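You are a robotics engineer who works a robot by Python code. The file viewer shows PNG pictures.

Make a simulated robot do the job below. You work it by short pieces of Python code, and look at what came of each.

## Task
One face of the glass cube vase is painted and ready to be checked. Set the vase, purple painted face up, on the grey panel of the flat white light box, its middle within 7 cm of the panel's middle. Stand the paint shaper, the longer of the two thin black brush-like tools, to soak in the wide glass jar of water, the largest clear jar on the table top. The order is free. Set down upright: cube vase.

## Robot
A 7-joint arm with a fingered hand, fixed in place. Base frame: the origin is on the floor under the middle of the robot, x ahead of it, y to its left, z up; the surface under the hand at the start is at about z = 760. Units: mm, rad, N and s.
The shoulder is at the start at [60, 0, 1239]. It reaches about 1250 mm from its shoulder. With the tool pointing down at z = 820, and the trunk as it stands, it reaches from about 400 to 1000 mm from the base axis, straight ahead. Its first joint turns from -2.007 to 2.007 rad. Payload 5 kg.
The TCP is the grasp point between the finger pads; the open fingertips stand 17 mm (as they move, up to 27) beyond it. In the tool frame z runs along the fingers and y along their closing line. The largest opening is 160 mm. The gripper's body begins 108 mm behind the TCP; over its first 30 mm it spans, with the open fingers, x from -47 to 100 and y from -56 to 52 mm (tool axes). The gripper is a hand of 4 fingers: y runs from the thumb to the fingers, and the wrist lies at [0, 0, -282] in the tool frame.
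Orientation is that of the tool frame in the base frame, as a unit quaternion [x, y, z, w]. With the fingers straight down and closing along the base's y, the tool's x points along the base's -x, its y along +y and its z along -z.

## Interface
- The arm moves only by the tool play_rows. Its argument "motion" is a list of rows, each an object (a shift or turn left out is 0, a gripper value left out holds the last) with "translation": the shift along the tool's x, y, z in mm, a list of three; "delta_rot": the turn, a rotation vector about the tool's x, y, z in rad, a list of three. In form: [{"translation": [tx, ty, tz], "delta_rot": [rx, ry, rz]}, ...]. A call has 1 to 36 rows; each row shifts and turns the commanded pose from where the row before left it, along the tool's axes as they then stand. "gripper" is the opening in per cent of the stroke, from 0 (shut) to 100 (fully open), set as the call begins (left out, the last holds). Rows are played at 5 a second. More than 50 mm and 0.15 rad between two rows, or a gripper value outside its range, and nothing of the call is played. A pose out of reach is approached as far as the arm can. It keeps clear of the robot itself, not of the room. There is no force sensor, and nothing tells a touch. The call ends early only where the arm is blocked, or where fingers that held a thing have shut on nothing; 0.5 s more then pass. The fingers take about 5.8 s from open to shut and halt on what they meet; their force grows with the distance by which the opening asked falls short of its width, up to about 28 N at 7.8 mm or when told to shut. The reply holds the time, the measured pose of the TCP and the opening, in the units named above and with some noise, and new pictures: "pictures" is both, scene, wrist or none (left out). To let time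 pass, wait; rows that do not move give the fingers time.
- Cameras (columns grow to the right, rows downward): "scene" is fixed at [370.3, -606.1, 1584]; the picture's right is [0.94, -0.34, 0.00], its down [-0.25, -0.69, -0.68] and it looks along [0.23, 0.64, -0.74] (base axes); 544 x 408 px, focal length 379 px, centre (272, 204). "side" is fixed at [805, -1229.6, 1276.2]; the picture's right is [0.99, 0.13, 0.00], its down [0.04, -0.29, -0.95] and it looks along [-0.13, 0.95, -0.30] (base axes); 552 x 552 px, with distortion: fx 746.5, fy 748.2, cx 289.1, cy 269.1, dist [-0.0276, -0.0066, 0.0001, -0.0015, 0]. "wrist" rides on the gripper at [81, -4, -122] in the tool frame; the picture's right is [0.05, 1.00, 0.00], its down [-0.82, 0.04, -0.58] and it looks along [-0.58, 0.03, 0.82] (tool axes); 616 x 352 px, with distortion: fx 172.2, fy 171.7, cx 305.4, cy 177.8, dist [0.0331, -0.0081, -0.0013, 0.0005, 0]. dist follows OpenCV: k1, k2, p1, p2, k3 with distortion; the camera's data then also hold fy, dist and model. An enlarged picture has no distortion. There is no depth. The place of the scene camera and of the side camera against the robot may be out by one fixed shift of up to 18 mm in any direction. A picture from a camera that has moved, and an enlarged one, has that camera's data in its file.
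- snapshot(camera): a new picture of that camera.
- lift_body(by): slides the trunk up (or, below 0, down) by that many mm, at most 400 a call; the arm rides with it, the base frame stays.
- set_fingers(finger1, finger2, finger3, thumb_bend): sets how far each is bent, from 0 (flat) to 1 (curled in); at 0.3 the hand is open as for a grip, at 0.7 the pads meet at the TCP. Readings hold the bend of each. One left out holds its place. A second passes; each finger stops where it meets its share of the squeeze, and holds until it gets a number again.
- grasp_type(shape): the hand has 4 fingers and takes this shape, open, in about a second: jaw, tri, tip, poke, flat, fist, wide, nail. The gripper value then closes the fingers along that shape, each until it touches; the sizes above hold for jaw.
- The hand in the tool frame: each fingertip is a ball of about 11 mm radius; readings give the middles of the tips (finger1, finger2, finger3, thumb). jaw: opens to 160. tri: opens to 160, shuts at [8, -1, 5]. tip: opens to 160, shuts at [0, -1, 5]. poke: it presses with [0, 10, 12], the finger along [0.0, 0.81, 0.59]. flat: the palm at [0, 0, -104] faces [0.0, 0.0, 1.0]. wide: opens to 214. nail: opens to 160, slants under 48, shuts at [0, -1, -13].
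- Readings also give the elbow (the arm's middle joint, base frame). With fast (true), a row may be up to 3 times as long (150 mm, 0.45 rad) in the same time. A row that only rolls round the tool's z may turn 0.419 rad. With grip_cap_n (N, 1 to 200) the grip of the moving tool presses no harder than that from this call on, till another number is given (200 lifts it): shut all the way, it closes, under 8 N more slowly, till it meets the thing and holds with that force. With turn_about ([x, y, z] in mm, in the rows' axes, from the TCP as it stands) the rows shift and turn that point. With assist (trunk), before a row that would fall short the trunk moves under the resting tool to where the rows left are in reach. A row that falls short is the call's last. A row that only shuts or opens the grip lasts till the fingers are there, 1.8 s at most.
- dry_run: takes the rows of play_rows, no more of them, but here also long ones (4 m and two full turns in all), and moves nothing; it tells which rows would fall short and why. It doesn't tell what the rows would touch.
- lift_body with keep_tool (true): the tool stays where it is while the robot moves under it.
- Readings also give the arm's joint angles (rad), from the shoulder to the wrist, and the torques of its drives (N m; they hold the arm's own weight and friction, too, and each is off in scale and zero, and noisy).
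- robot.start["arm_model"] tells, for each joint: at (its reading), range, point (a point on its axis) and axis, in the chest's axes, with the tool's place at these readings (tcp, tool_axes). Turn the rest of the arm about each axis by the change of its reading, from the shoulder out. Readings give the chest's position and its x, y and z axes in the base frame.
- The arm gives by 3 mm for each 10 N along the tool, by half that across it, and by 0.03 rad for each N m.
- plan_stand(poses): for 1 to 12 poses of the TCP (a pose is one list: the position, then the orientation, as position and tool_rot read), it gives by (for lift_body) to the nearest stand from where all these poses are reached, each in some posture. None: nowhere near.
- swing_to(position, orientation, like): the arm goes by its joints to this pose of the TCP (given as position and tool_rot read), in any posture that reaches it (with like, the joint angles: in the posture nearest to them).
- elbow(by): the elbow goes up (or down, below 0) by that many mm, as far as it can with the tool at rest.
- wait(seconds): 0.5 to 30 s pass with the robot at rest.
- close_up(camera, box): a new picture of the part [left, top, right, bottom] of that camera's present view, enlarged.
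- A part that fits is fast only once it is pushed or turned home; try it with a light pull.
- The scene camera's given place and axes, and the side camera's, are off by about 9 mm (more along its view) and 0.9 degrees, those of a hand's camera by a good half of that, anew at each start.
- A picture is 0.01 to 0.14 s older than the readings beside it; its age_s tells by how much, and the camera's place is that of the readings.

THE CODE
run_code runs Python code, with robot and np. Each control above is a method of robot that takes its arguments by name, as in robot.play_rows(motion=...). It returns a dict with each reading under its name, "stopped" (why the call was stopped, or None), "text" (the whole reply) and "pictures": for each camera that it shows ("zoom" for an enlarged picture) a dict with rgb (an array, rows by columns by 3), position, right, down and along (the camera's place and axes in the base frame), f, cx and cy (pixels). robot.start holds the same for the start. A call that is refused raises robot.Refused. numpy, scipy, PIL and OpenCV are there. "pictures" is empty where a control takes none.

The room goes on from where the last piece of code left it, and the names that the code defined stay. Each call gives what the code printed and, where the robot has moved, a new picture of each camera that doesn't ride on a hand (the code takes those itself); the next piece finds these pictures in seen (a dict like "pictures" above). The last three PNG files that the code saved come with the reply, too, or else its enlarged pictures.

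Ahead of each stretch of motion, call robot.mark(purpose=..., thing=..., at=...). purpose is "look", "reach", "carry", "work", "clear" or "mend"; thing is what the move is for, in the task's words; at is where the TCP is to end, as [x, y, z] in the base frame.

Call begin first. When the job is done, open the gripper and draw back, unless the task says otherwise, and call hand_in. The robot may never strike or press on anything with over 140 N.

Request:
begin()

```text
The code runs in /workdir/runs/start0.
t: 0.0
position: [706.1, 210.5, 1101.5]
tool_rot: [0.0, 1.0, -0.001, 0.001]
finger_gap: 160.0
shape: jaw
bend: [0.3, 0.3, 0.3, 0.3]
fingertips: [[30.6, 90.3, 7.1], [-0.1, 90.3, 7.1], [-29.9, 89.6, 7.9], [-0.5, -91.9, 4.3]]
joint angles: [-0.106, 0.562, 0.283, 1.716, -0.192, 0.892, -1.103]
joint torques: [-1.98, -38.55, 5.64, -11.54, 0.57, 0.39, 0.43]
elbow: [355.9, 42.2, 1640.0]
trunk travel left (down, up): [-594.0, 396.0]
chest position: [-1.6, -0.2, 1238.7]
chest axes: [[1.0, 0.0, -0.0001], [0.0, 1.0, -0.0001], [0.0001, 0.0001, 1.0]]
at 0 s; pictures: scene, side
```

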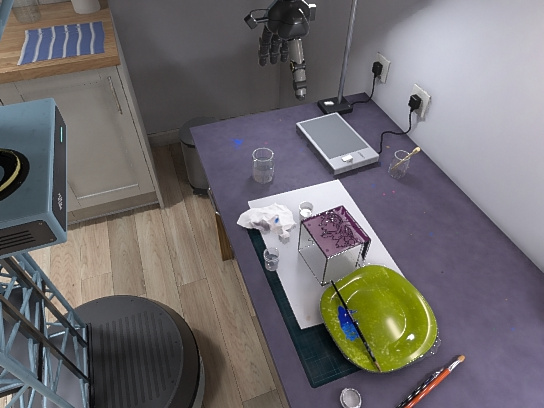

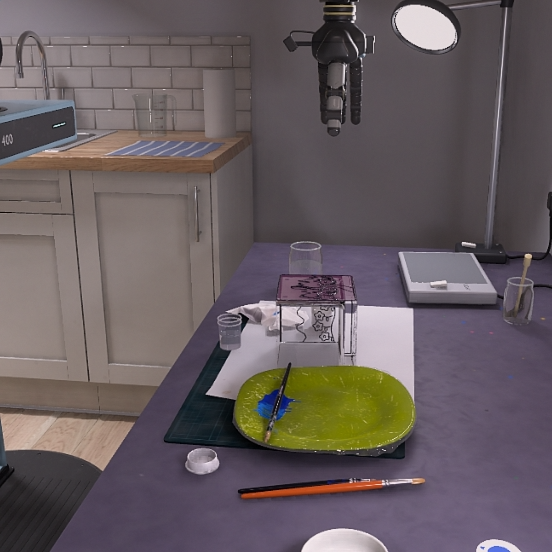

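```python
from PIL import Image
import cv2, json
print(robot.start.keys())
print(robot.start['arm_model'])
for c,p in robot.start['pictures'].items():
    print(c,{k:v for k,v in p.items() if k!='rgb'})
def save(p,n): Image.fromarray(np.asarray(p['rgb']).astype('uint8')).save(n)
Z={}
def zoom(cam,box,n):
    r=robot.close_up(camera=cam,box=box); p=r['pictures']['zoom']; Z[n]=p; save(p,n+'.png'); print(n,p['rgb'].shape,{k:v for k,v in p.items() if k!='rgb'}); return p
zoom('scene',[270,180,400,300],'a1')
zoom('side',[255,255,385,385],'a2')
r=robot.snapshot(camera='wrist'); p=r['pictures']['wrist']; Z['w0']=p; save(p,'w0.png');print({k:v for k,v in p.items() if k!='rgb'})
```

```text
dict_keys(['stopped', 'text', 't', 'position', 'tool_rot', 'finger_gap', 'shape', 'bend', 'fingertips', 'joint angles', 'joint torques', 'elbow', 'trunk travel left (down, up)', 'chest position', 'chest axes', 'pictures', 'arm_model'])
{'at': [-0.10629, 0.56235, 0.28222, 1.71496, -0.19199, 0.89151, -1.10287], 'range': [[-1.95477, 1.95477], [-0.31416, 2.70526], [-2.56563, 2.56563], [0.03491, 2.56563], [-2.86234, 2.86234], [-2.00713, 2.00713], [-3.00197, 3.00197]], 'point': [[59.9, -0.2, -99.9], [59.9, -0.2, 0.1], [139.3, 8.3, 126.8], [358.2, 43.7, 400.3], [488.0, 100.1, 340.6], [705.5, 210.2, 143.8], [705.5, 210.2, 73.8]], 'axis': [[0.0001, 0.0001, -1.0], [-0.106, 0.9944, 0.0001], [0.5301, 0.0564, 0.846], [-0.3361, 0.93, 0.1486], [0.6942, 0.3512, -0.6283], [-0.4513, 0.8924, 0.0002], [-0.0001, 0.0001, -1.0]], 'slides': [False, False, False, False, False, False, False], 'tcp': [705.5, 210.2, -137.9], 'tool_axes': [[-1.0, -0.0003, 0.0001], [-0.0003, 1.0, 0.0001], [-0.0001, 0.0001, -1.0]]}
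scene {'position': array([ 370.3, -606.1, 1584. ]), 'right': array([ 0.9396, -0.3422,  0.    ]), 'down': array([-0.2516, -0.691 , -0.6776]), 'along': array([ 0.2319,  0.6367, -0.7354]), 'f': 378.9, 'cx': 272.0, 'cy': 204.0, 'age_s': 0.037}
wrist {'position': array([ 623.8,  204.9, 1223.4]), 'right': array([-5.310e-02,  9.986e-01,  3.000e-04]), 'down': array([0.8149, 0.0432, 0.578 ]), 'along': array([ 0.5771,  0.0309, -0.8161]), 'f': 172.2, 'cx': 305.4, 'cy': 177.8, 'fy': 171.7, 'dist': array([ 0.0331, -0.0081, -0.0013,  0.0005,  0.    ]), 'model': 'radial', 'age_s': 0.045}
side {'position': array([  805. , -1229.6,  1276.2]), 'right': array([0.9909, 0.1345, 0.    ]), 'down': array([ 0.04  , -0.2949, -0.9547]), 'along': array([-0.1284,  0.946 , -0.2976]), 'f': 746.5, 'cx': 289.1, 'cy': 269.1, 'fy': 748.2, 'dist': array([-0.0276, -0.0066,  0.0001, -0.0015,  0.    ]), 'model': 'radial', 'age_s': 0.02}
a1 (408, 544, 3) {'position': array([ 370.3, -606.1, 1584. ]), 'right': array([ 0.9396, -0.3422,  0.    ]), 'down': array([-0.2516, -0.691 , -0.6776]), 'along': array([ 0.2319,  0.6367, -0.7354]), 'f': 1288.3, 'cx': 57.8, 'cy': 81.6, 'age_s': 0.037}
a2 (552, 552, 3) {'position': array([  805. , -1229.6,  1276.2]), 'right': array([0.9909, 0.1345, 0.    ]), 'down': array([ 0.04  , -0.2949, -0.9547]), 'along': array([-0.1284,  0.946 , -0.2976]), 'f': 3165.6, 'cx': 144.6, 'cy': 60.2, 'age_s': 0.02}
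{'position': array([ 623.8,  204.9, 1223.4]), 'right': array([-5.310e-02,  9.986e-01,  3.000e-04]), 'down': array([0.8149, 0.0432, 0.578 ]), 'along': array([ 0.5771,  0.0309, -0.8161]), 'f': 172.2, 'cx': 305.4, 'cy': 177.8, 'fy': 171.7, 'dist': array([ 0.0331, -0.0081, -0.0013,  0.0005,  0.    ]), 'model': 'radial', 'age_s': 0.045}
at 0 s; pictures: a1.png, a2.png, w0.png
```

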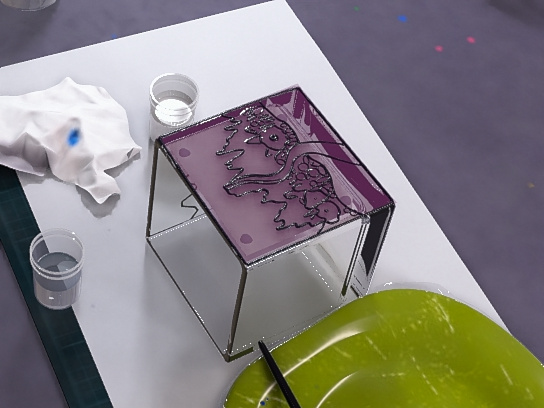

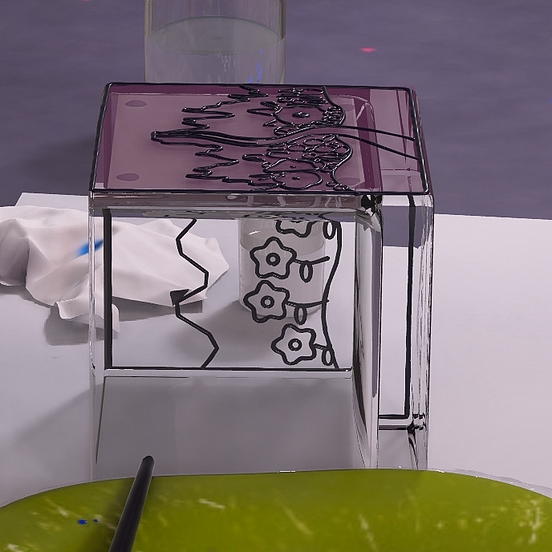

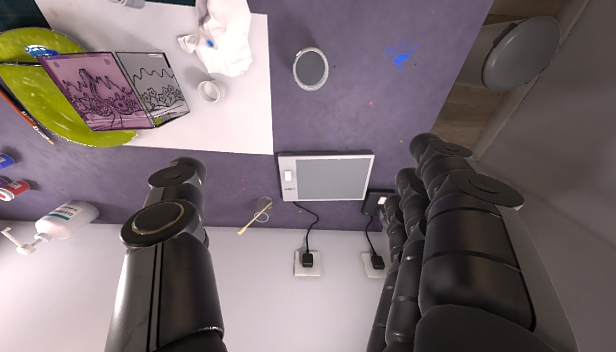

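```python
zoom('scene',[300,260,480,408],'a3')
zoom('side',[220,340,440,520],'a4')
zoom('scene',[280,90,440,200],'a5')
```

```text
a3 (408, 544, 3) {'position': array([ 370.3, -606.1, 1584. ]), 'right': array([ 0.9396, -0.3422,  0.    ]), 'down': array([-0.2516, -0.691 , -0.6776]), 'along': array([ 0.2319,  0.6367, -0.7354]), 'f': 1044.6, 'cx': -53.3, 'cy': -154.4, 'age_s': 0.037}
a4 (552, 552, 3) {'position': array([  805. , -1229.6,  1276.2]), 'right': array([0.9909, 0.1345, 0.    ]), 'down': array([ 0.04  , -0.2949, -0.9547]), 'along': array([-0.1284,  0.946 , -0.2976]), 'f': 1864.4, 'cx': 172.6, 'cy': -126.5, 'age_s': 0.02}
a5 (408, 544, 3) {'position': array([ 370.3, -606.1, 1584. ]), 'right': array([ 0.9396, -0.3422,  0.    ]), 'down': array([-0.2516, -0.691 , -0.6776]), 'along': array([ 0.2319,  0.6367, -0.7354]), 'f': 1288.3, 'cx': -27.2, 'cy': 404.6, 'age_s': 0.037}
at 0 s; pictures: a3.png, a4.png, a5.png
```

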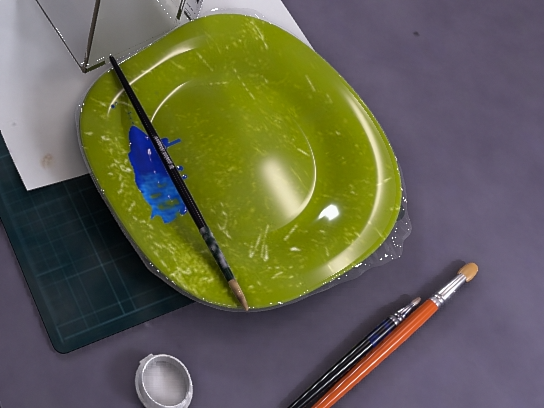

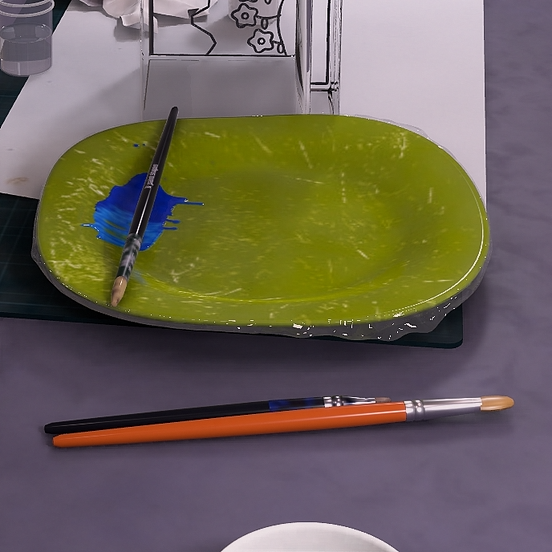

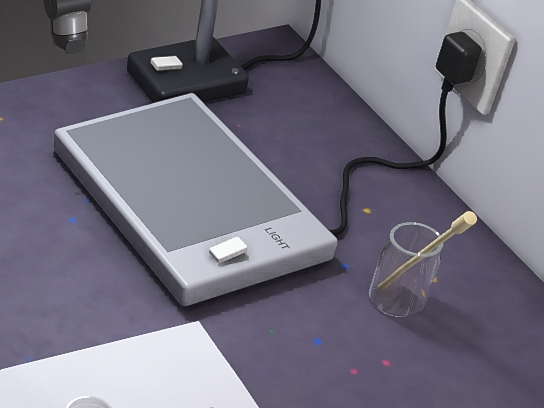

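```python
zoom('side',[380,215,552,340],'a6')
zoom('side',[240,350,340,450],'a7')
zoom('scene',[320,270,400,380],'a8')
```

```text
a6 (552, 552, 3) {'position': array([  805. , -1229.6,  1276.2]), 'right': array([0.9909, 0.1345, 0.    ]), 'down': array([ 0.04  , -0.2949, -0.9547]), 'along': array([-0.1284,  0.946 , -0.2976]), 'f': 2377.3, 'cx': -290.0, 'cy': 249.1, 'age_s': 0.02}
a7 (552, 552, 3) {'position': array([  805. , -1229.6,  1276.2]), 'right': array([0.9909, 0.1345, 0.    ]), 'down': array([ 0.04  , -0.2949, -0.9547]), 'along': array([-0.1284,  0.946 , -0.2976]), 'f': 4111.2, 'cx': 270.5, 'cy': -444.3, 'age_s': 0.02}
a8 (408, 544, 3) {'position': array([ 370.3, -606.1, 1584. ]), 'right': array([ 0.9396, -0.3422,  0.    ]), 'down': array([-0.2516, -0.691 , -0.6776]), 'along': array([ 0.2319,  0.6367, -0.7354]), 'f': 1405.4, 'cx': -54.4, 'cy': -244.8, 'age_s': 0.037}
at 0 s; pictures: a6.png, a7.png, a8.png
```

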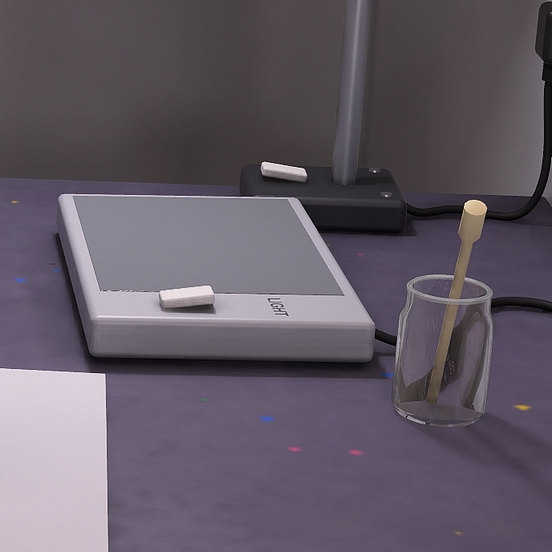

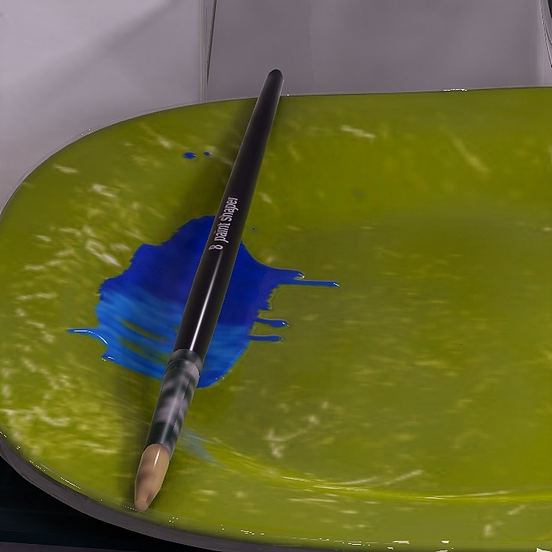

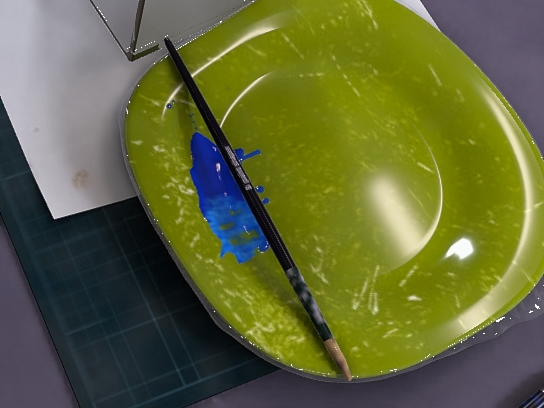

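```python
def ray(p,uv):
    u,v=uv
    fy=p.get('fy',p['f'])
    if 'dist' in p and p.get('dist') is not None:
        K=np.array([[p['f'],0,p['cx']],[0,fy,p['cy']],[0,0,1.]])
        x,y=cv2.undistortPointsIter(np.array([[[u,v]]],float),K,np.array(p['dist'],float),None,None,(3,100,1e-9))[0,0]
    else: x,y=(u-p['cx'])/p['f'],(v-p['cy'])/fy
    d=np.array(p['along'])+x*np.array(p['right'])+y*np.array(p['down'])
    return np.array(p['position'],float),d/np.linalg.norm(d)
def tri(*obs):
    A=np.zeros((3,3));b=np.zeros(3);R=[]
    for n,uv in obs:
        o,d=ray(Z[n] if isinstance(n,str) else n,uv);M=np.eye(3)-np.outer(d,d);A+=M;b+=M@o;R.append((o,M))
    X=np.linalg.solve(A,b)
    return X.round(1),[round(float(np.linalg.norm(M@(X-o))),1) for o,M in R]
def onz(n,uv,z):
    o,d=ray(Z[n] if isinstance(n,str) else n,uv);return (o+d*(z-o[2])/d[2]).round(1)
print('vase top')
print(tri(('a1',(157,140)),('a2',(107,84))))
print(tri(('a1',(299,86)),('a2',(414,88))))
print(tri(('a1',(395,202)),('a2',(432,194))))
print(tri(('a1',(246,267)),('a2',(90,191))))
print('shaper',tri(('a8',(166,38)),('a7',(277,70))),tri(('a8',(350,380)),('a7',(141,510))))
print('box',tri(('a5',(54,130)),('a6',(58,195))),tri(('a5',(194,93)),('a6',(299,198))),tri(('a5',(337,240)),('a6',(374,322))),tri(('a5',(185,289)),('a6',(90,319))))
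print('panel',tri(('a5',(66,131)),('a6',(73,196))),tri(('a5',(190,98)),('a6',(288,199))),tri(('a5',(302,211)),('a6',(345,296))),tri(('a5',(168,252)),('a6',(100,290))))
zoom('wrist',[20,20,210,150],'w1')
zoom('wrist',[250,30,400,220],'w2')
zoom('side',[270,225,345,300],'a9')
```

```text
vase top
(array([633. , -91.1, 905.8]), [3.5, 3.5])
(array([749.3, -78.3, 904.7]), [3.9, 3.9])
(array([ 761.8, -192.5,  903.1]), [3.8, 3.8])
(array([ 644.7, -206.9,  904.5]), [2.8, 2.8])
shaper (array([ 666. , -208.6,  806.3]), [2.6, 2.6]) (array([ 666.5, -431. ,  800.7]), [1.2, 1.2])
box (array([827.3, 396.7, 811. ]), [5.4, 5.4]) (array([993.6, 409.6, 810.3]), [6.9, 6.9]) (array([1012.2,  150.4,  808.3]), [6.8, 6.8]) (array([845.8, 135.5, 809.2]), [4.8, 4.8])
panel (array([837.5, 389.1, 812.6]), [5.7, 5.7]) (array([985.1, 401.8, 811.3]), [7.1, 7.1]) (array([1001.3,  197.7,  809.1]), [5.9, 5.9]) (array([852.4, 184.1, 811.6]), [5.1, 5.1])
w1 (353, 616, 3) {'position': array([ 623.8,  204.9, 1223.4]), 'right': array([-5.310e-02,  9.986e-01,  3.000e-04]), 'down': array([0.8149, 0.0432, 0.578 ]), 'along': array([ 0.5771,  0.0309, -0.8161]), 'f': 474.0, 'cx': 822.0, 'cy': 425.7, 'age_s': 0.045}
w2 (353, 616, 3) {'position': array([ 623.8,  204.9, 1223.4]), 'right': array([-5.310e-02,  9.986e-01,  3.000e-04]), 'down': array([0.8149, 0.0432, 0.578 ]), 'along': array([ 0.5771,  0.0309, -0.8161]), 'f': 324.6, 'cx': 271.7, 'cy': 273.1, 'age_s': 0.045}
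a9 (552, 552, 3) {'position': array([  805. , -1229.6,  1276.2]), 'right': array([0.9909, 0.1345, 0.    ]), 'down': array([ 0.04  , -0.2949, -0.9547]), 'along': array([-0.1284,  0.946 , -0.2976]), 'f': 5489.4, 'cx': 140.4, 'cy': 324.2, 'age_s': 0.02}
at 0 s; pictures: w1.png, w2.png, a9.png
```

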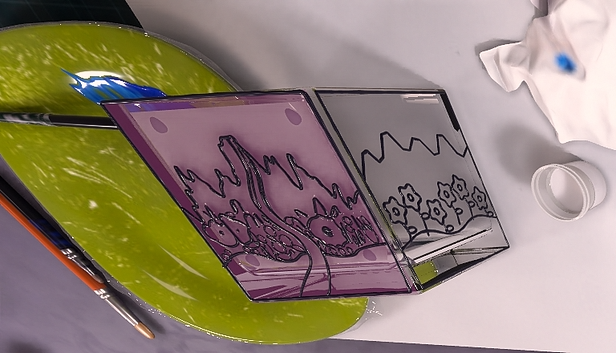

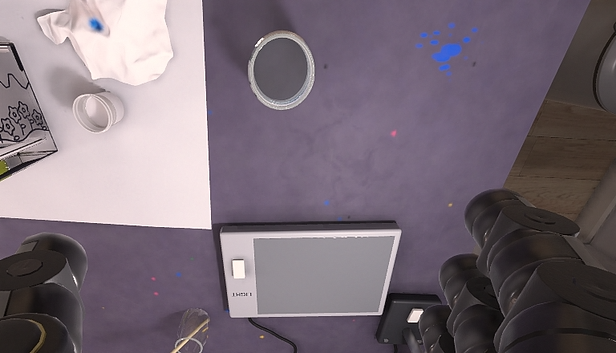

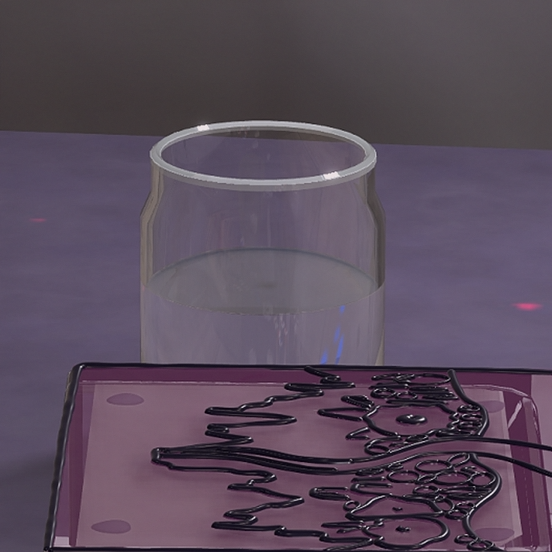

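```python
zoom('scene',[230,10,330,110],'h1')
zoom('side',[290,55,382,147],'h2')
zoom('wrist',[225,135,385,225],'w3')
```

```text
h1 (408, 544, 3) {'position': array([ 370.3, -606.1, 1584. ]), 'right': array([ 0.9396, -0.3422,  0.    ]), 'down': array([-0.2516, -0.691 , -0.6776]), 'along': array([ 0.2319,  0.6367, -0.7354]), 'f': 1546.0, 'cx': 239.4, 'cy': 791.5, 'age_s': 0.037}
h2 (552, 552, 3) {'position': array([  805. , -1229.6,  1276.2]), 'right': array([0.9909, 0.1345, 0.    ]), 'down': array([ 0.04  , -0.2949, -0.9547]), 'along': array([-0.1284,  0.946 , -0.2976]), 'f': 4460.4, 'cx': -5.7, 'cy': 1280.3, 'age_s': 0.02}
w3 (353, 616, 3) {'position': array([ 623.8,  204.9, 1223.4]), 'right': array([-5.310e-02,  9.986e-01,  3.000e-04]), 'down': array([0.8149, 0.0432, 0.578 ]), 'along': array([ 0.5771,  0.0309, -0.8161]), 'f': 667.3, 'cx': 309.7, 'cy': 167.7, 'age_s': 0.045}
at 0 s; pictures: h1.png, h2.png, w3.png
```

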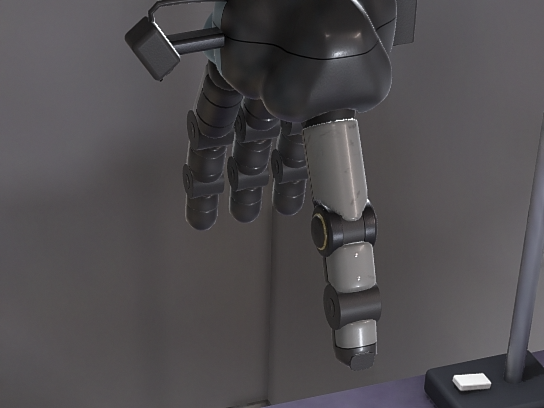

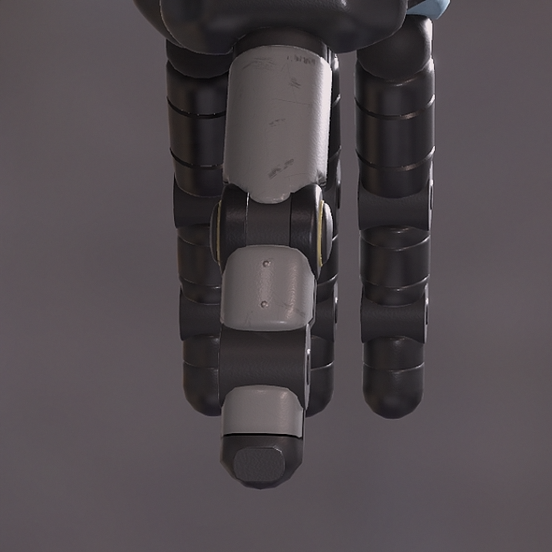

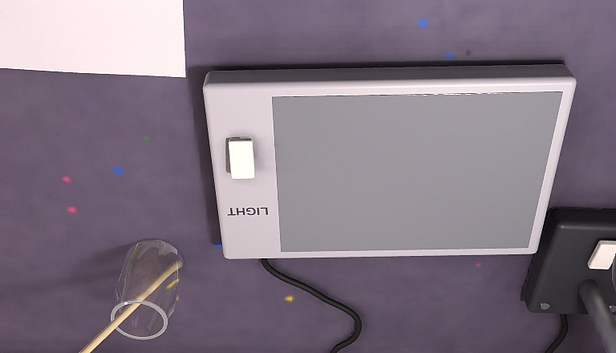

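```python
zoom('scene',[210,125,310,200],'j1')
zoom('wrist',[270,25,430,115],'w4')
zoom('side',[380,0,552,172],'l1')
```

```text
j1 (408, 544, 3) {'position': array([ 370.3, -606.1, 1584. ]), 'right': array([ 0.9396, -0.3422,  0.    ]), 'down': array([-0.2516, -0.691 , -0.6776]), 'along': array([ 0.2319,  0.6367, -0.7354]), 'f': 2061.3, 'cx': 337.3, 'cy': 429.8, 'age_s': 0.037}
w4 (353, 616, 3) {'position': array([ 623.8,  204.9, 1223.4]), 'right': array([-5.310e-02,  9.986e-01,  3.000e-04]), 'down': array([0.8149, 0.0432, 0.578 ]), 'along': array([ 0.5771,  0.0309, -0.8161]), 'f': 673.9, 'cx': 137.5, 'cy': 589.8, 'age_s': 0.045}
l1 (552, 552, 3) {'position': array([  805. , -1229.6,  1276.2]), 'right': array([0.9909, 0.1345, 0.    ]), 'down': array([ 0.04  , -0.2949, -0.9547]), 'along': array([-0.1284,  0.946 , -0.2976]), 'f': 2362.2, 'cx': -288.1, 'cy': 857.8, 'age_s': 0.02}
at 0 s; pictures: j1.png, w4.png, l1.png
```

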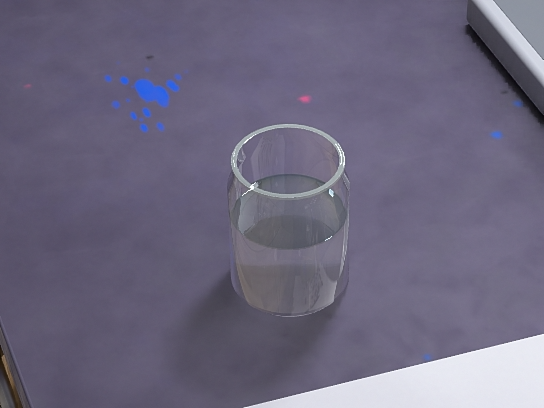

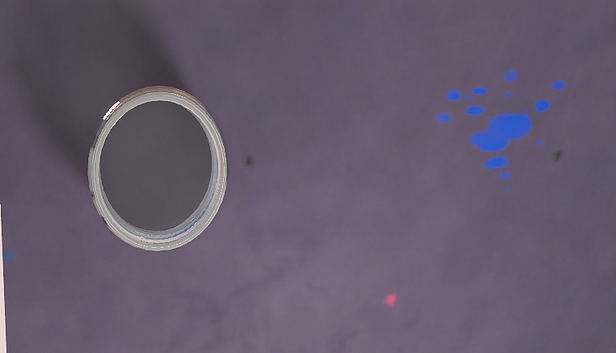

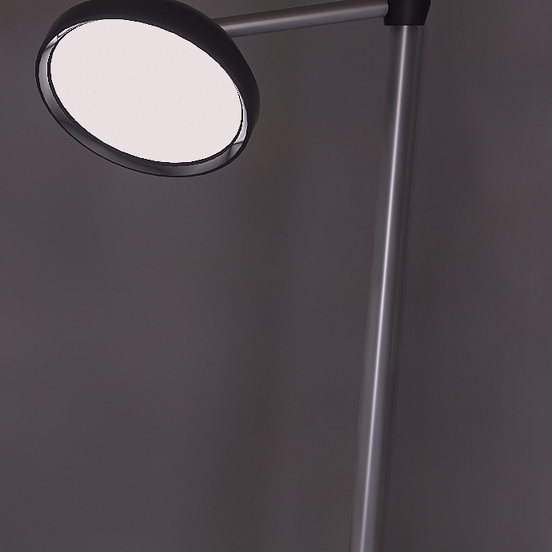

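```python
from scipy.optimize import least_squares
from scipy.spatial.transform import Rotation as Rot
def camof(n):
    p=Z[n]; 
    if np.allclose(p['position'],[370.3,-606.1,1584],atol=1): return 0
    if np.allclose(p['position'],[805,-1229.6,1276.2],atol=1): return 1
    return 2
OBS={
'A':[('j1',(305,99)),('w4',(390,299)),('a9',(527,306))],
'B':[('j1',(497,135)),('w3',(423,23)),('a6',(20,279))],
'C':[('a5',(354,371)),('a6',(294,449)),('w3',(66,179))],
'D':[('a5',(386,363)),('a6',(356,452)),('w3',(72,209))],
'E':[('a5',(317,341)),('a6',(266,419)),('w3',(118,170))],
'F':[('a5',(366,210)),('a6',(522,407)),('w3',(289,298))],
'G':[('a5',(199,321)),('a6',(105,374)),('w3',(185,77))],
'H':[('j1',(108,78)),('w4',(558,85))],
'I':[('j1',(161,127)),('w4',(444,118))],
'p1':[('a5',(66,131)),('a6',(73,196)),('w3',(562,92))],
'p2':[('a5',(190,98)),('a6',(288,199)),('w3',(529,247))],
'p3':[('a5',(302,211)),('a6',(345,296)),('w3',(281,251))],
'p4':[('a5',(168,252)),('a6',(100,290)),('w3',(272,97))],
'v1':[('a1',(157,140)),('a2',(107,84)),('w1',(310,89))],
'v2':[('a1',(299,86)),('a2',(414,88)),('w1',(415,292))],
'v3':[('a1',(395,202)),('a2',(432,194)),('w1',(251,301))],
'v4':[('a1',(246,267)),('a2',(90,191)),('w1',(100,101))],
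'd1':[('a1',(184,153)),('a2',(136,103)),('w1',(293,116))],
'd2':[('a1',(246,239)),('a2',(127,177)),('w1',(159,125))],
'ob':[('w1',(155,337)),('a3',(476,265)),('a4',(514,402))],
's_end':[('a8',(166,38)),('a7',(277,70))],
's_tip':[('a8',(350,380)),('a7',(141,510))],
'jar':[('j1',(288,161)),('a9',(263,153)),('w4',(158,170))],
}
TABLE=list('ABCDEFGHI')
def T_of(r): return np.array(r['position'],float),Rot.from_quat(r['tool_rot']).as_matrix()
P0,R0=T_of(robot.start)
KNOWN=[(P0+R0@np.array([30,90.5,6.5]),'h1',(201,213)),(P0+R0@np.array([0,90.5,6.5]),'h1',(245,206)),(P0+R0@np.array([-30,90.5,6.5]),'h1',(288,199)),(P0+R0@np.array([0,-92.5,4]),'h1',(355,349)),
(P0+R0@np.array([30,90.5,6.5]),'h2',(214,386)),(P0+R0@np.array([-30,90.5,6.5]),'h2',(392.5,387.5)),(P0+R0@np.array([0,-92.5,4]),'h2',(262,448))]
def corr(n,c):
    p=Z[n];k=camof(n)
    Rc=np.array([p['right'],p['down'],p['along']]).T
    U,_,Vt=np.linalg.svd(Rc);Rc=U@Vt
    o=np.array(p['position'],float)+Rc@c[6*k:6*k+3]+(c[18:21] if k<2 else 0)
    return o,Rc@Rot.from_rotvec(c[6*k+3:6*k+6]).as_matrix()
def proj(n,X,c=None):
    if c is None:c=CAL
    o,Rc=corr(n,c);p=Z[n];q=Rc.T@(np.array(X,float)-o)
    if p.get('dist') is not None:
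        K=np.array([[p['f'],0,p['cx']],[0,p['fy'],p['cy']],[0,0,1.]])
        return cv2.projectPoints(q[None],np.zeros(3),np.zeros(3),K,np.array(p['dist'],float))[0][0,0]
    return np.array([p['f']*q[0]/q[2]+p['cx'],p['f']*q[1]/q[2]+p['cy']])
def bundle():
    global CAL,PTS
    names=list(OBS)
    x0=np.concatenate([np.zeros(21),[765]]+[tri(*OBS[k])[0] for k in names])
    def res(x):
        c=x[:21];r=[]
        r+=list(c/np.array([5,5,8,.009,.009,.009]*2+[3,3,4,.005,.005,.005]+[9]*3))
        for i,k in enumerate(names):
            X=x[22+3*i:25+3*i]
            for n,uv in OBS[k]:
                s=max(1.0,Z[n]['f']*(0.0008 if camof(n)<2 else .002))*(2 if k[0]=='v' or k=='jar' else 1)
                r+=list((proj(n,X,c)-uv)/s)
            if k in TABLE:r.append((X[2]-x[21])/0.5)
        for X,n,uv in KNOWN:r+=list((proj(n,X,c)-uv)/(Z[n]['f']*.0012))
        return np.array(r)
    s=least_squares(res,x0,x_scale='jac');CAL=s.x[:21]
    sd=np.sqrt(np.diag(np.linalg.inv(s.jac.T@s.jac)))
    print('cost',s.cost,len(s.fun)-len(x0),'table',s.x[21],sd[21]);print(CAL.round(3))
    PTS={k:s.x[22+3*i:25+3*i] for i,k in enumerate(names)}
    for i,k in enumerate(names):print(k,PTS[k].round(1),sd[22+3*i:25+3*i].round(1),[tuple((proj(n,PTS[k])-uv).round(1).tolist()) for n,uv in OBS[k]])
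np.set_printoptions(suppress=True,linewidth=160)
bundle()
```

```text
cost 419.93803431572 83 table 768.8023911905033 2.3793377480660522
[ -5.066   3.88   -7.524   0.023   0.023  -0.019   5.427   7.605  18.969   0.011   0.009  -0.044   3.875  -5.375  10.393  -0.021   0.011   0.008  -5.469
   8.677 -32.186]
A [720.4 377.5 768.9] [1.3 2.6 2.4] [(-0.3, -0.4), (-0.0, -0.2), (1.4, 3.8)]
B [820.3 306.5 769.3] [1.5 2.4 2.4] [(-1.2, -0.4), (0.3, -0.3), (1.6, 5.4)]
C [971.6  32.  769.7] [2.2 2.4 2.4] [(-1.1, 0.2), (1.9, 6.1), (1.0, -0.5)]
D [1004.3   32.   769.9] [2.3 2.5 2.4] [(-1.4, -0.2), (1.5, 8.3), (1.1, -0.2)]
E [960.4  76.  769.7] [2.1 2.3 2.4] [(-1.0, 0.3), (1.9, 6.0), (1.1, -0.5)]
F [1117.8  223.4  765.3] [3.  2.6 2.4] [(9.3, 5.5), (-13.4, -36.0), (2.3, 3.1)]
G [872.  134.8 769.1] [1.7 2.2 2.4] [(-0.8, -0.3), (1.2, 3.4), (-0.1, -0.0)]
H [610.3 437.2 768.7] [1.5 2.9 2.4] [(0.8, -1.3), (-0.3, -0.5)]
I [627.7 380.8 768.6] [1.4 2.6 2.4] [(-0.0, -2.9), (-1.0, -0.5)]
p1 [851.6 403.9 805.2] [1.8 2.8 2.6] [(-0.5, -1.1), (0.3, 1.5), (-0.7, -0.2)]
p2 [997.2 415.  810.2] [2.5 2.9 2.6] [(-1.1, -1.8), (-1.1, 4.1), (-1.4, 1.5)]
p3 [1013.7  210.1  806.5] [2.4 2.4 2.4] [(-1.4, -1.1), (0.3, 3.0), (-1.4, 1.6)]
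p4 [867.4 199.9 801.3] [1.6 2.2 2.4] [(-1.0, -1.1), (1.3, 2.0), (-1.1, 0.0)]
v1 [646.8 -74.5 880.1] [1.5 2.6 2.1] [(0.1, 0.0), (0.6, -0.1), (0.0, -0.2)]
v2 [762.1 -64.3 885.9] [1.6 2.6 2.1] [(-0.5, 0.5), (2.0, -1.2), (-0.0, -0.0)]
v3 [ 774.2 -181.3  885.3] [1.8 3.1 2.1] [(0.6, 0.9), (-0.1, -3.9), (0.6, -0.5)]
v4 [ 658.4 -194.1  880.6] [1.7 3.1 2.1] [(1.2, 1.0), (-1.0, -5.3), (0.7, -0.8)]
d1 [660.3 -91.7 879.7] [1.4 2.5 1.9] [(0.7, 0.4), (0.6, -1.8), (0.3, -0.6)]
d2 [ 668.9 -172.4  878.7] [1.6 2.9 2. ] [(0.7, 0.7), (1.4, -3.3), (0.4, -0.8)]
ob [ 873.9 -445.7  765.6] [2.6 4.4 2.7] [(-0.3, 0.9), (-0.0, -0.6), (-1.0, 1.1)]
s_end [ 683.3 -193.9  782.8] [1.8 3.2 2.6] [(0.3, -0.3), (-1.4, 0.8)]
s_tip [ 684.6 -418.4  776.1] [2.3 4.2 2.8] [(0.6, -0.6), (-2.6, 1.3)]
jar [653.8 224.6 851.8] [1.3 2.3 2.6] [(-2.0, 0.4), (-0.6, -0.7), (-0.3, 1.0)]
at 0 s; pictures: none, as the robot has not moved
```

```python
OBS['F']=[('a5',(366,210)),('w3',(289,298))]
bundle()
```

```text
cost 11.058842503291169 81 table 764.5941037270842 2.432210821161748
[-2.    -1.154 -4.739 -0.005  0.007 -0.003  2.3    3.055  6.081 -0.008 -0.     0.001  2.042 -3.411  6.259  0.006  0.    -0.     0.253  6.346 -4.796]
A [708.9 370.5 764.5] [1.4 2.6 2.5] [(0.1, 0.0), (-0.1, 0.2), (-1.2, -2.0)]
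B [809.2 298.1 764.5] [1.5 2.4 2.5] [(-0.3, -0.8), (-0.5, -0.0), (-0.0, -0.1)]
C [961.7  21.8 764.7] [2.2 2.5 2.5] [(0.1, 0.4), (0.5, -0.4), (0.5, -0.6)]
D [994.3  21.4 764.6] [2.3 2.5 2.5] [(0.2, -0.2), (-0.4, 0.2), (0.0, -0.1)]
E [950.3  65.9 764.6] [2.1 2.4 2.5] [(0.2, 0.4), (0.3, -1.0), (0.3, -0.4)]
F [1092.4  212.7  764.7] [3.  2.6 2.5] [(0.2, 0.2), (0.4, -0.3)]
G [861.5 125.6 764.6] [1.7 2.2 2.5] [(-0.0, 0.2), (0.3, -0.5), (0.1, -0.1)]
H [597.8 431.8 764.6] [1.6 2.9 2.5] [(0.1, 0.7), (0.2, 0.1)]
I [615.3 375.  764.6] [1.5 2.6 2.5] [(-0.5, -0.4), (-0.2, 0.1)]
p1 [843.7 399.8 793.6] [1.8 2.8 2.7] [(0.3, -0.1), (-0.1, -0.0), (0.1, -0.3)]
p2 [992.  412.1 792.8] [2.4 3.  2.9] [(0.1, -0.7), (-0.6, 1.2), (-0.3, -0.0)]
p3 [1007.2  203.4  793.7] [2.3 2.4 2.6] [(-0.1, 0.3), (-0.1, -0.2), (0.1, 0.3)]
p4 [858.6 192.4 794.4] [1.6 2.2 2.4] [(-0.1, -0.1), (0.4, 0.0), (-0.1, -0.2)]
v1 [637.7 -81.9 888. ] [1.6 2.6 2.1] [(-0.3, -0.8), (-0.6, 2.8), (-0.3, 0.3)]
v2 [754.  -72.3 889.8] [1.6 2.6 2.1] [(-0.3, 0.5), (-1.3, -0.7), (0.1, 0.7)]
v3 [ 766.  -189.6  890.9] [1.8 3.1 2.1] [(0.7, 0.7), (-2.9, -2.6), (0.6, 0.2)]
v4 [ 649.4 -201.8  890.1] [1.8 3.1 2.2] [(0.7, -0.1), (-0.8, -0.6), (0.2, -0.4)]
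d1 [651.3 -99.2 887.5] [1.5 2.5 1.9] [(0.3, -0.4), (-0.7, 1.0), (-0.0, -0.1)]
d2 [ 659.9 -180.1  887.5] [1.6 2.9 2. ] [(0.2, -0.2), (1.0, 0.5), (-0.0, -0.4)]
ob [ 862.6 -457.7  771. ] [2.6 4.4 2.8] [(-0.1, 0.5), (-0.3, -0.0), (-0.1, 0.3)]
s_end [ 670.8 -204.9  792.2] [1.9 3.2 2.7] [(0.1, -0.1), (-0.4, 0.3)]
s_tip [ 671.1 -430.5  790.1] [2.4 4.2 2.9] [(-0.2, 0.2), (0.8, -0.4)]
jar [644.  217.4 853.5] [1.4 2.3 2.6] [(-2.0, 0.7), (-6.0, -1.3), (-0.2, 1.8)]
at 0 s; pictures: none, as the robot has not moved
```

```python
def cray(n,uv):
    p=Z[n];o,Rc=corr(n,CAL);q=dict(p);q['position']=o;q['right'],q['down'],q['along']=Rc.T;return q
def ctri(*obs): return tri(*[(cray(n,uv),uv) for n,uv in obs])
def cz(n,uv,z): return onz(cray(n,uv),uv,z)
def cplane(n,uv,ax,val):
    o,d=ray(cray(n,uv),uv);return (o+d*(val-o[ax])/d[ax]).round(1)
for nm,uv,x in [('th mid',(345,227),706),('th dist',(352,304),706),('th tip',(355,349),706),('th base',(329,122),706),('f1 mid',(211,128),676),('f1 dist',(203,181),676),('f1 tip',(201,213),676),('f1 base',(225,70),676)]:
    print(nm,(R0.T@(cplane('h1',uv,0,x)-P0)).round(1))
for a,b in [((345,227),(271,232)),((352,304),(264,358)),((211,128),(208,204)),((203,181),(212,318))]:
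    X,e=ctri(('h1',a),('h2',b));print((R0.T@(X-P0)).round(1),e)
print('paint',ctri(('a8',(259,152)),('a7',(338,284))),ctri(('a8',(170,105)),('a7',(189,155))),ctri(('a8',(263,188)),('a7',(287,323))),ctri(('a8',(269,200)),('a7',(280,339))),ctri(('a8',(220,262)),('a7',(68,331))))
print('post',ctri(('a5',(205,62)),('a6',(345,181))),'switch',ctri(('a5',(228,247)),('a6',(187,292))))
for y in (250,350,450,550): print([cplane('l1',uv,1,y) for uv in [(36,70),(260,90),(175,177),(220,27),(385,8)]])
zoom('side',[430,0,522,60],'l2')
zoom('scene',[300,0,544,120],'l3')
```

```text
th mid [ -0.  -69.7 -58.1]
th dist [  0.1 -85.7 -19.5]
th tip [  0.1 -93.9   4.7]
th base [  -0.1  -40.4 -104.5]
f1 mid [ 30.   69.6 -59. ]
f1 dist [ 30.1  85.8 -18.1]
f1 tip [30.1 90.4  5.5]
f1 base [  29.9   44.3 -103.4]
[  0.1 -69.3 -57.4] [0.5, 0.5]
[  1.  -88.3 -21.6] [0.5, 0.5]
[ 30.5  71.7 -56.4] [2.0, 2.0]
[ 30.7  85.7 -17.4] [0.9, 0.9]
paint (array([ 697.2, -287.8,  772.4]), [0.5, 0.5]) (array([ 653.5, -246.4,  786.1]), [0.5, 0.5]) (array([ 687.4, -310. ,  772.7]), [0.1, 0.1]) (array([ 686.9, -318.1,  772.7]), [0.1, 0.1]) (array([ 637.9, -345.7,  785.5]), [1.1, 1.1])
post (array([1037.6,  466.9,  792.8]), [0.2, 0.2]) switch (array([909.5, 172.2, 802.2]), [0.1, 0.1])
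[array([ 798.9,  250. , 1283.9]), array([ 928. ,  250. , 1272.6]), array([ 882.3,  250. , 1224. ]), array([ 903. ,  250. , 1307.1]), array([ 994.7,  250. , 1316.9])]
[array([ 798.3,  350. , 1285. ]), array([ 936.2,  350. , 1273. ]), array([ 887.5,  350. , 1221.1]), array([ 909.6,  350. , 1309.9]), array([1007.5,  350. , 1320.4])]
[array([ 797.8,  450. , 1286.2]), array([ 944.5,  450. , 1273.4]), array([ 892.6,  450. , 1218.2]), array([ 916.1,  450. , 1312.6]), array([1020.3,  450. , 1323.8])]
[array([ 797.2,  550. , 1287.4]), array([ 952.7,  550. , 1273.8]), array([ 897.8,  550. , 1215.3]), array([ 922.7,  550. , 1315.4]), array([1033.1,  550. , 1327.2])]
l2 (552, 552, 3) {'position': array([  805. , -1229.6,  1276.2]), 'right': array([0.9909, 0.1345, 0.    ]), 'down': array([ 0.04  , -0.2949, -0.9547]), 'along': array([-0.1284,  0.946 , -0.2976]), 'f': 4411.6, 'cx': -836.9, 'cy': 1694.3, 'age_s': 0.02}
l3 (408, 544, 3) {'position': array([ 370.3, -606.1, 1584. ]), 'right': array([ 0.9396, -0.3422,  0.    ]), 'down': array([-0.2516, -0.691 , -0.6776]), 'along': array([ 0.2319,  0.6367, -0.7354]), 'f': 844.8, 'cx': -62.4, 'cy': 454.8, 'age_s': 0.037}
at 0 s; pictures: l2.png, l3.png
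```

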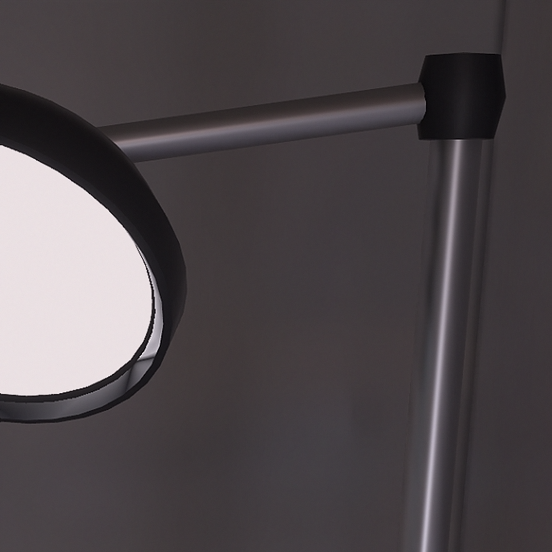

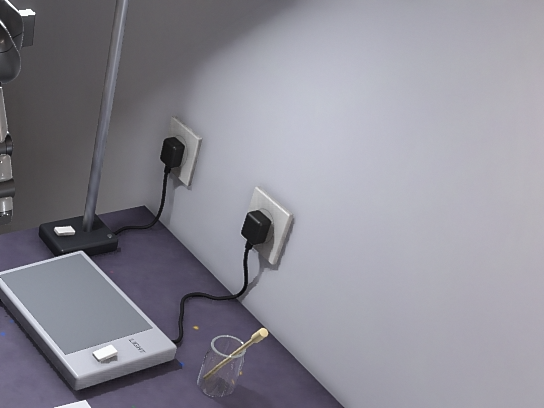

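```python
def enh(n,lo=2,hi=98,s=2):
    a=np.asarray(Z[n]['rgb']).astype(float).mean(2);l,h=np.percentile(a,[lo,hi]);a=np.clip((a-l)/(h-l),0,1)*255
    Image.fromarray(a.astype('uint8')).resize((a.shape[1]*s,a.shape[0]*s),Image.BICUBIC).save(n+'_e.png')
def zoom(cam,box,n,sv=True):
    r=robot.close_up(camera=cam,box=[int(round(b)) for b in box]); p=r['pictures']['zoom']; Z[n]=p
    if sv: save(p,n+'.png')
    return p
zoom('wrist',[220,0,380,92],'s1',False);enh('s1',2,68)
zoom('scene',[215,140,305,208],'s2',False);enh('s2',2,85)
zoom('side',[380,0,472,70],'l4')
for y in (250,300,350,400,450,500):
    L=cplane('l1',(145,92),1,y);J=PTS['jar'];S=L+(J-L)*(764.6-L[2])/(J[2]-L[2]);print(y,L,S.round(),(2*proj('s1',S)).round(),(2*proj('s2',S)).round())
```

```text
250 [ 862.4  250.  1271.5] [598. 211. 765.] [676. 296.] [417. 498.]
300 [ 864.3  300.  1271.7] [597. 200. 765.] [636. 291.] [429. 526.]
350 [ 866.1  350.  1271.9] [597. 189. 765.] [596. 287.] [440. 554.]
400 [ 868.  400. 1272.] [596. 179. 765.] [555. 282.] [452. 582.]
450 [ 869.9  450.  1272.2] [596. 168. 765.] [515. 277.] [463. 611.]
500 [ 871.8  500.  1272.4] [596. 157. 765.] [474. 273.] [475. 639.]
at 0 s; pictures: s1_e.png, s2_e.png, l4.png
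```

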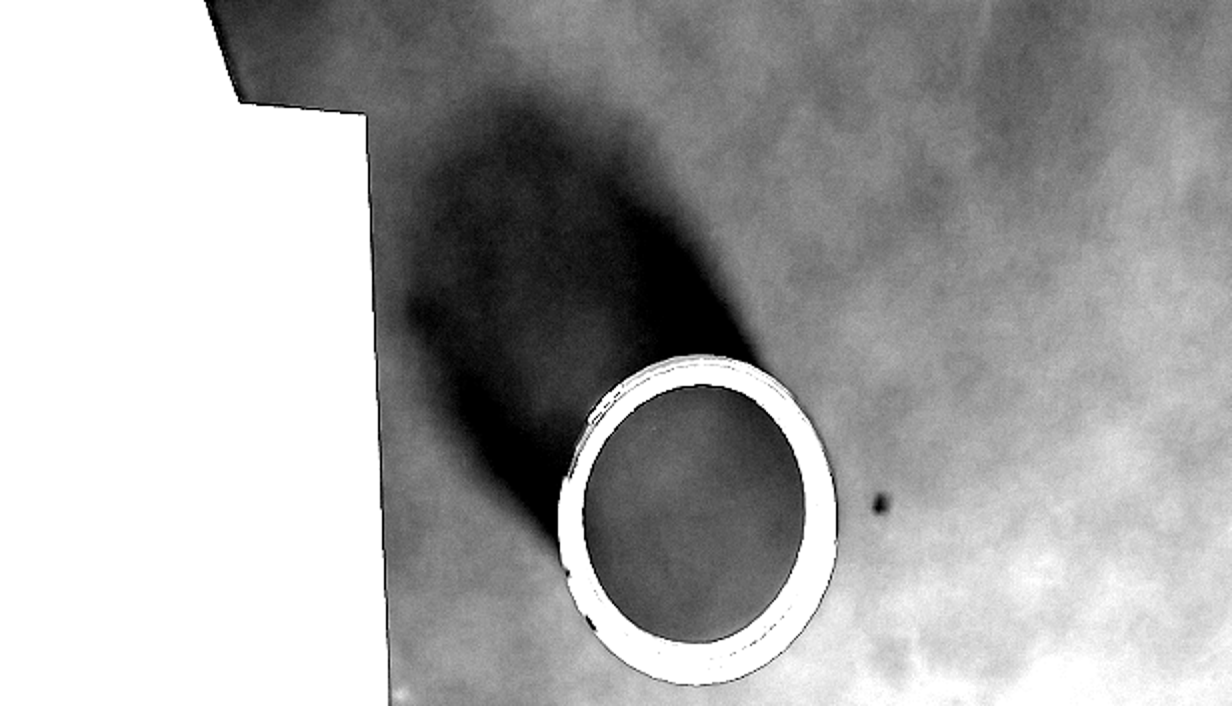

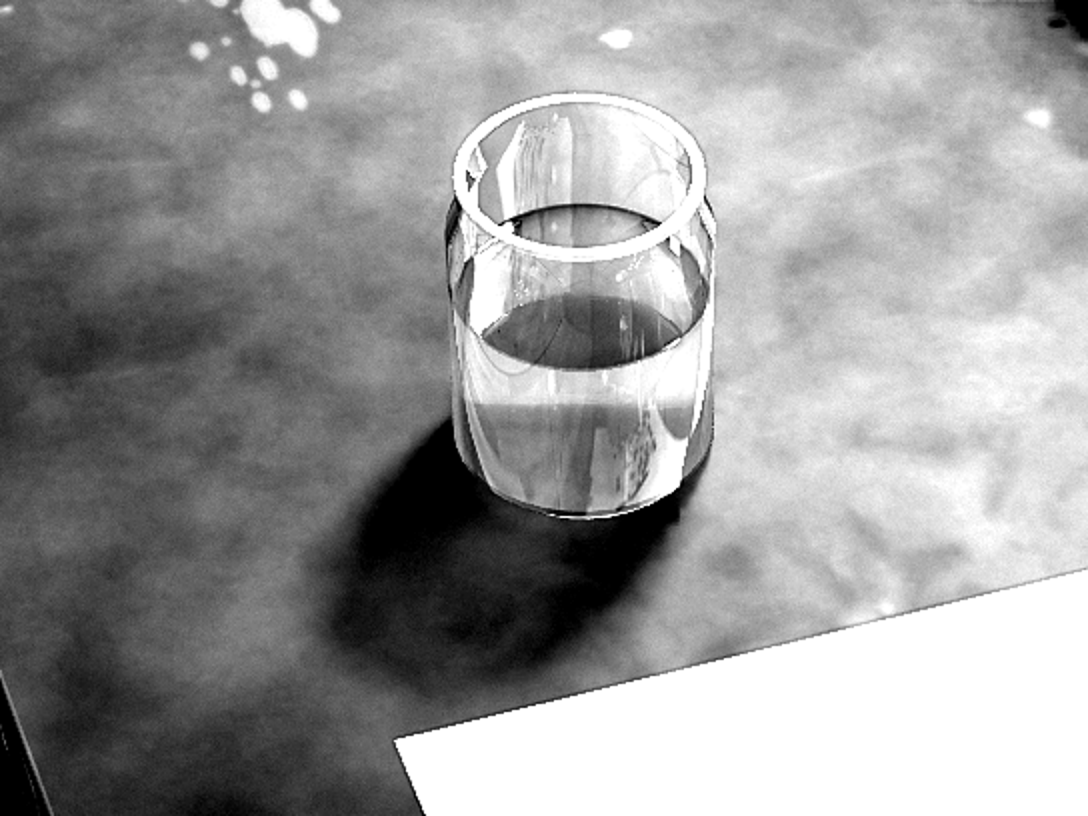

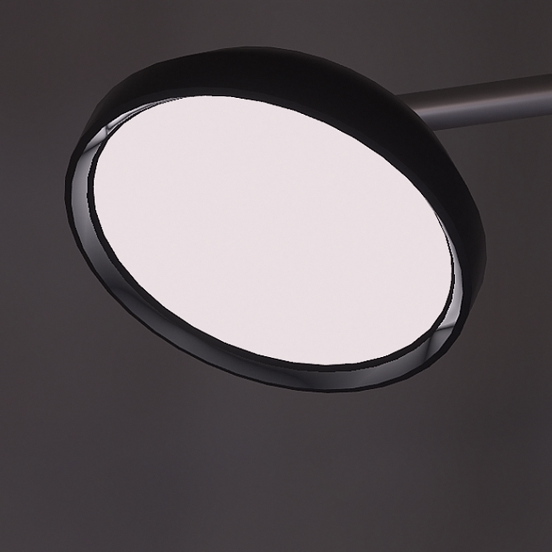

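```python
from scipy.spatial.transform import Slerp
from scipy.interpolate import BSpline
DOWN=np.diag([-1.,1,-1])
def Rz(d): return Rot.from_euler('z',d,degrees=True).as_matrix()
def Rx(d): return Rot.from_euler('x',d,degrees=True).as_matrix()
def Ry(d): return Rot.from_euler('y',d,degrees=True).as_matrix()
CP=np.array([705.5,210.2,1101.2]);CR=DOWN.copy()
def plan(ctrl,vmax=42,wmax=0.12,ramp=3,start=None):
    """smooth B-spline through control poses [(p,R)..], eased; gives poses per row"""
    p0,r0=start or (CP,CR)
    P=np.array([p0]+[c[0] for c in ctrl],float);Q=[Rot.from_matrix(r).as_quat() for r in [r0]+[c[1] for c in ctrl]]
    for i in range(1,len(Q)):
        if Q[i]@Q[i-1]<0:Q[i]=-Q[i]
    n=len(P);k=min(2,n-1);t=np.r_[[0]*k,np.linspace(0,1,n-k+1),[1]*k]
    S=BSpline(t,np.c_[P,np.array(Q)],k);u=np.linspace(0,1,2000);Y=S(u);RR=Rot.from_quat(Y[:,3:])
    ds=np.maximum(np.linalg.norm(np.diff(Y[:,:3],axis=0),axis=1)/vmax,(RR[:-1].inv()*RR[1:]).magnitude()/wmax)+1e-12
    s=np.r_[0,np.cumsum(ds)];N=1
    while True:
        w=np.array([min(1,(i+.6)/ramp,(N-i-.5)/ramp) for i in range(N)])
        if w.sum()>=s[-1]:break
        N+=1
    Y=S(np.interp(np.cumsum(w)/w.sum()*s[-1],s,u))
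    return [(y[:3],Rot.from_quat(y[3:]).as_matrix()) for y in Y]
def rows(poses,start=None):
    p,r=start or (CP,CR);out=[]
    for q,s in poses:
        out.append({'translation':(r.T@(q-p)).tolist(),'delta_rot':Rot.from_matrix(r.T@s).as_rotvec().tolist()});p,r=q,s
    return out
def go(poses,**kw):
    global CP,CR,last
    last=robot.play_rows(motion=rows(poses),**kw);CP,CR=poses[-1][0].copy(),poses[-1][1].copy()
    p,r=T_of(last);print(last['text']);print('err',(p-CP).round(1),np.degrees(Rot.from_matrix(r@CR.T).as_rotvec()).round(2),'stopped',last['stopped'])
    return last
RV=Rz(5.5)@DOWN
VC=np.mean([PTS['v%d'%i] for i in (1,2,3,4)],0);G=VC+Rz(5.5)@[18,0,0];G[2]=873;print(VC,G)
ps=plan([(G+[0,0,170],RV),(G+[0,0,75],RV)])
chk=ps+[(G,RV),(G+[0,0,60],RV),(np.array([940,288,935.]),RV),(np.array([940,288,899.]),RV)]
d=robot.dry_run(motion=rows(chk));print(d['text'],len(ps))
```

```text
[ 701.76823237 -136.40789633  889.69502605] [ 719.68536394 -134.68267279  873.        ]
every row is in reach
fingertips at the last pose, as now bent (base frame): [[902.0, 375.0, 892.0], [931.0, 378.0, 892.0], [961.0, 381.0, 892.0], [949.0, 197.0, 895.0]] 13
at 0 s; pictures: scene, side
```

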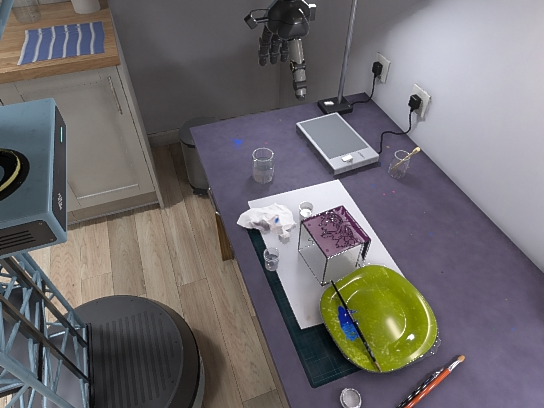

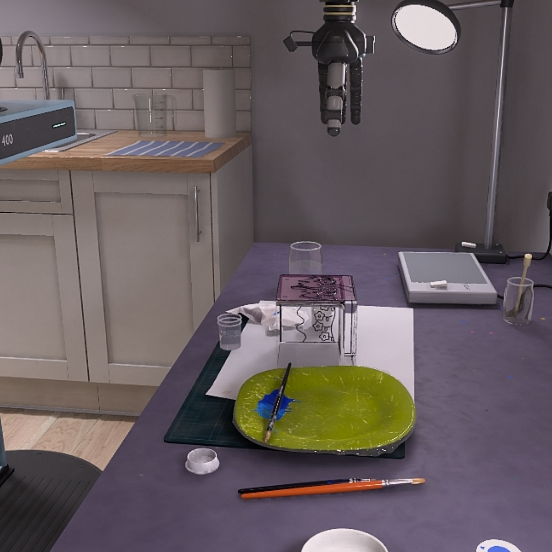

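```python
print('other black brush',np.linalg.norm(cz('a4',(45,428),769)-cz('a4',(389,399),769)))
robot.mark(purpose='reach',thing='glass cube vase',at=G.tolist())
r1=go(ps,pictures='wrist');Z['w5']=r1['pictures']['wrist'];save(Z['w5'],'w5.png')
def zat(cam,X,w,n,sv=True):
    Z['_']=robot.snapshot(camera=cam)['pictures'][cam];u,v=proj('_',X);H,W=Z['_']['rgb'].shape[:2];h=w*H/W
    l=np.clip(u-w/2,0,W-w);t=np.clip(v-h/2,0,H-h);return zoom(cam,[l,t,l+w,t+h],n,sv)
zat('scene',G+[0,0,40],150,'b1');zat('side',G+[0,0,50],130,'b2')
```

```text
other black brush 160.25857231362062
t: 3.1
position: [719.7, -134.5, 947.7]
tool_rot: [-0.049, 0.999, 0.003, 0.001]
finger_gap: 160.0
shape: jaw
bend: [0.3, 0.3, 0.3, 0.3]
fingertips: [[29.8, 90.0, 5.8], [0.3, 90.2, 6.2], [-29.7, 90.6, 5.6], [-0.5, -91.9, 4.3]]
joint angles: [0.38, 0.756, 0.239, 1.777, -0.269, 0.641, -1.656]
joint torques: [-1.92, -43.08, 6.19, -8.23, 0.5, 0.25, 0.26]
elbow: [409.8, -129.4, 1575.6]
joints allow a turn about the tool's z of: [5.76, -1.92]
trunk travel left (down, up): [-594.0, 396.0]
chest position: [-1.6, -0.4, 1238.7]
chest axes: [[1.0, 0.0, -0.0001], [0.0, 1.0, 0.0], [0.0001, 0.0, 1.0]]
err [ 0.   0.2 -0.3] [ 0.35 -0.1   0.12] stopped None
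at 3 s; pictures: scene, side, w5.png, b1.png, b2.png
```

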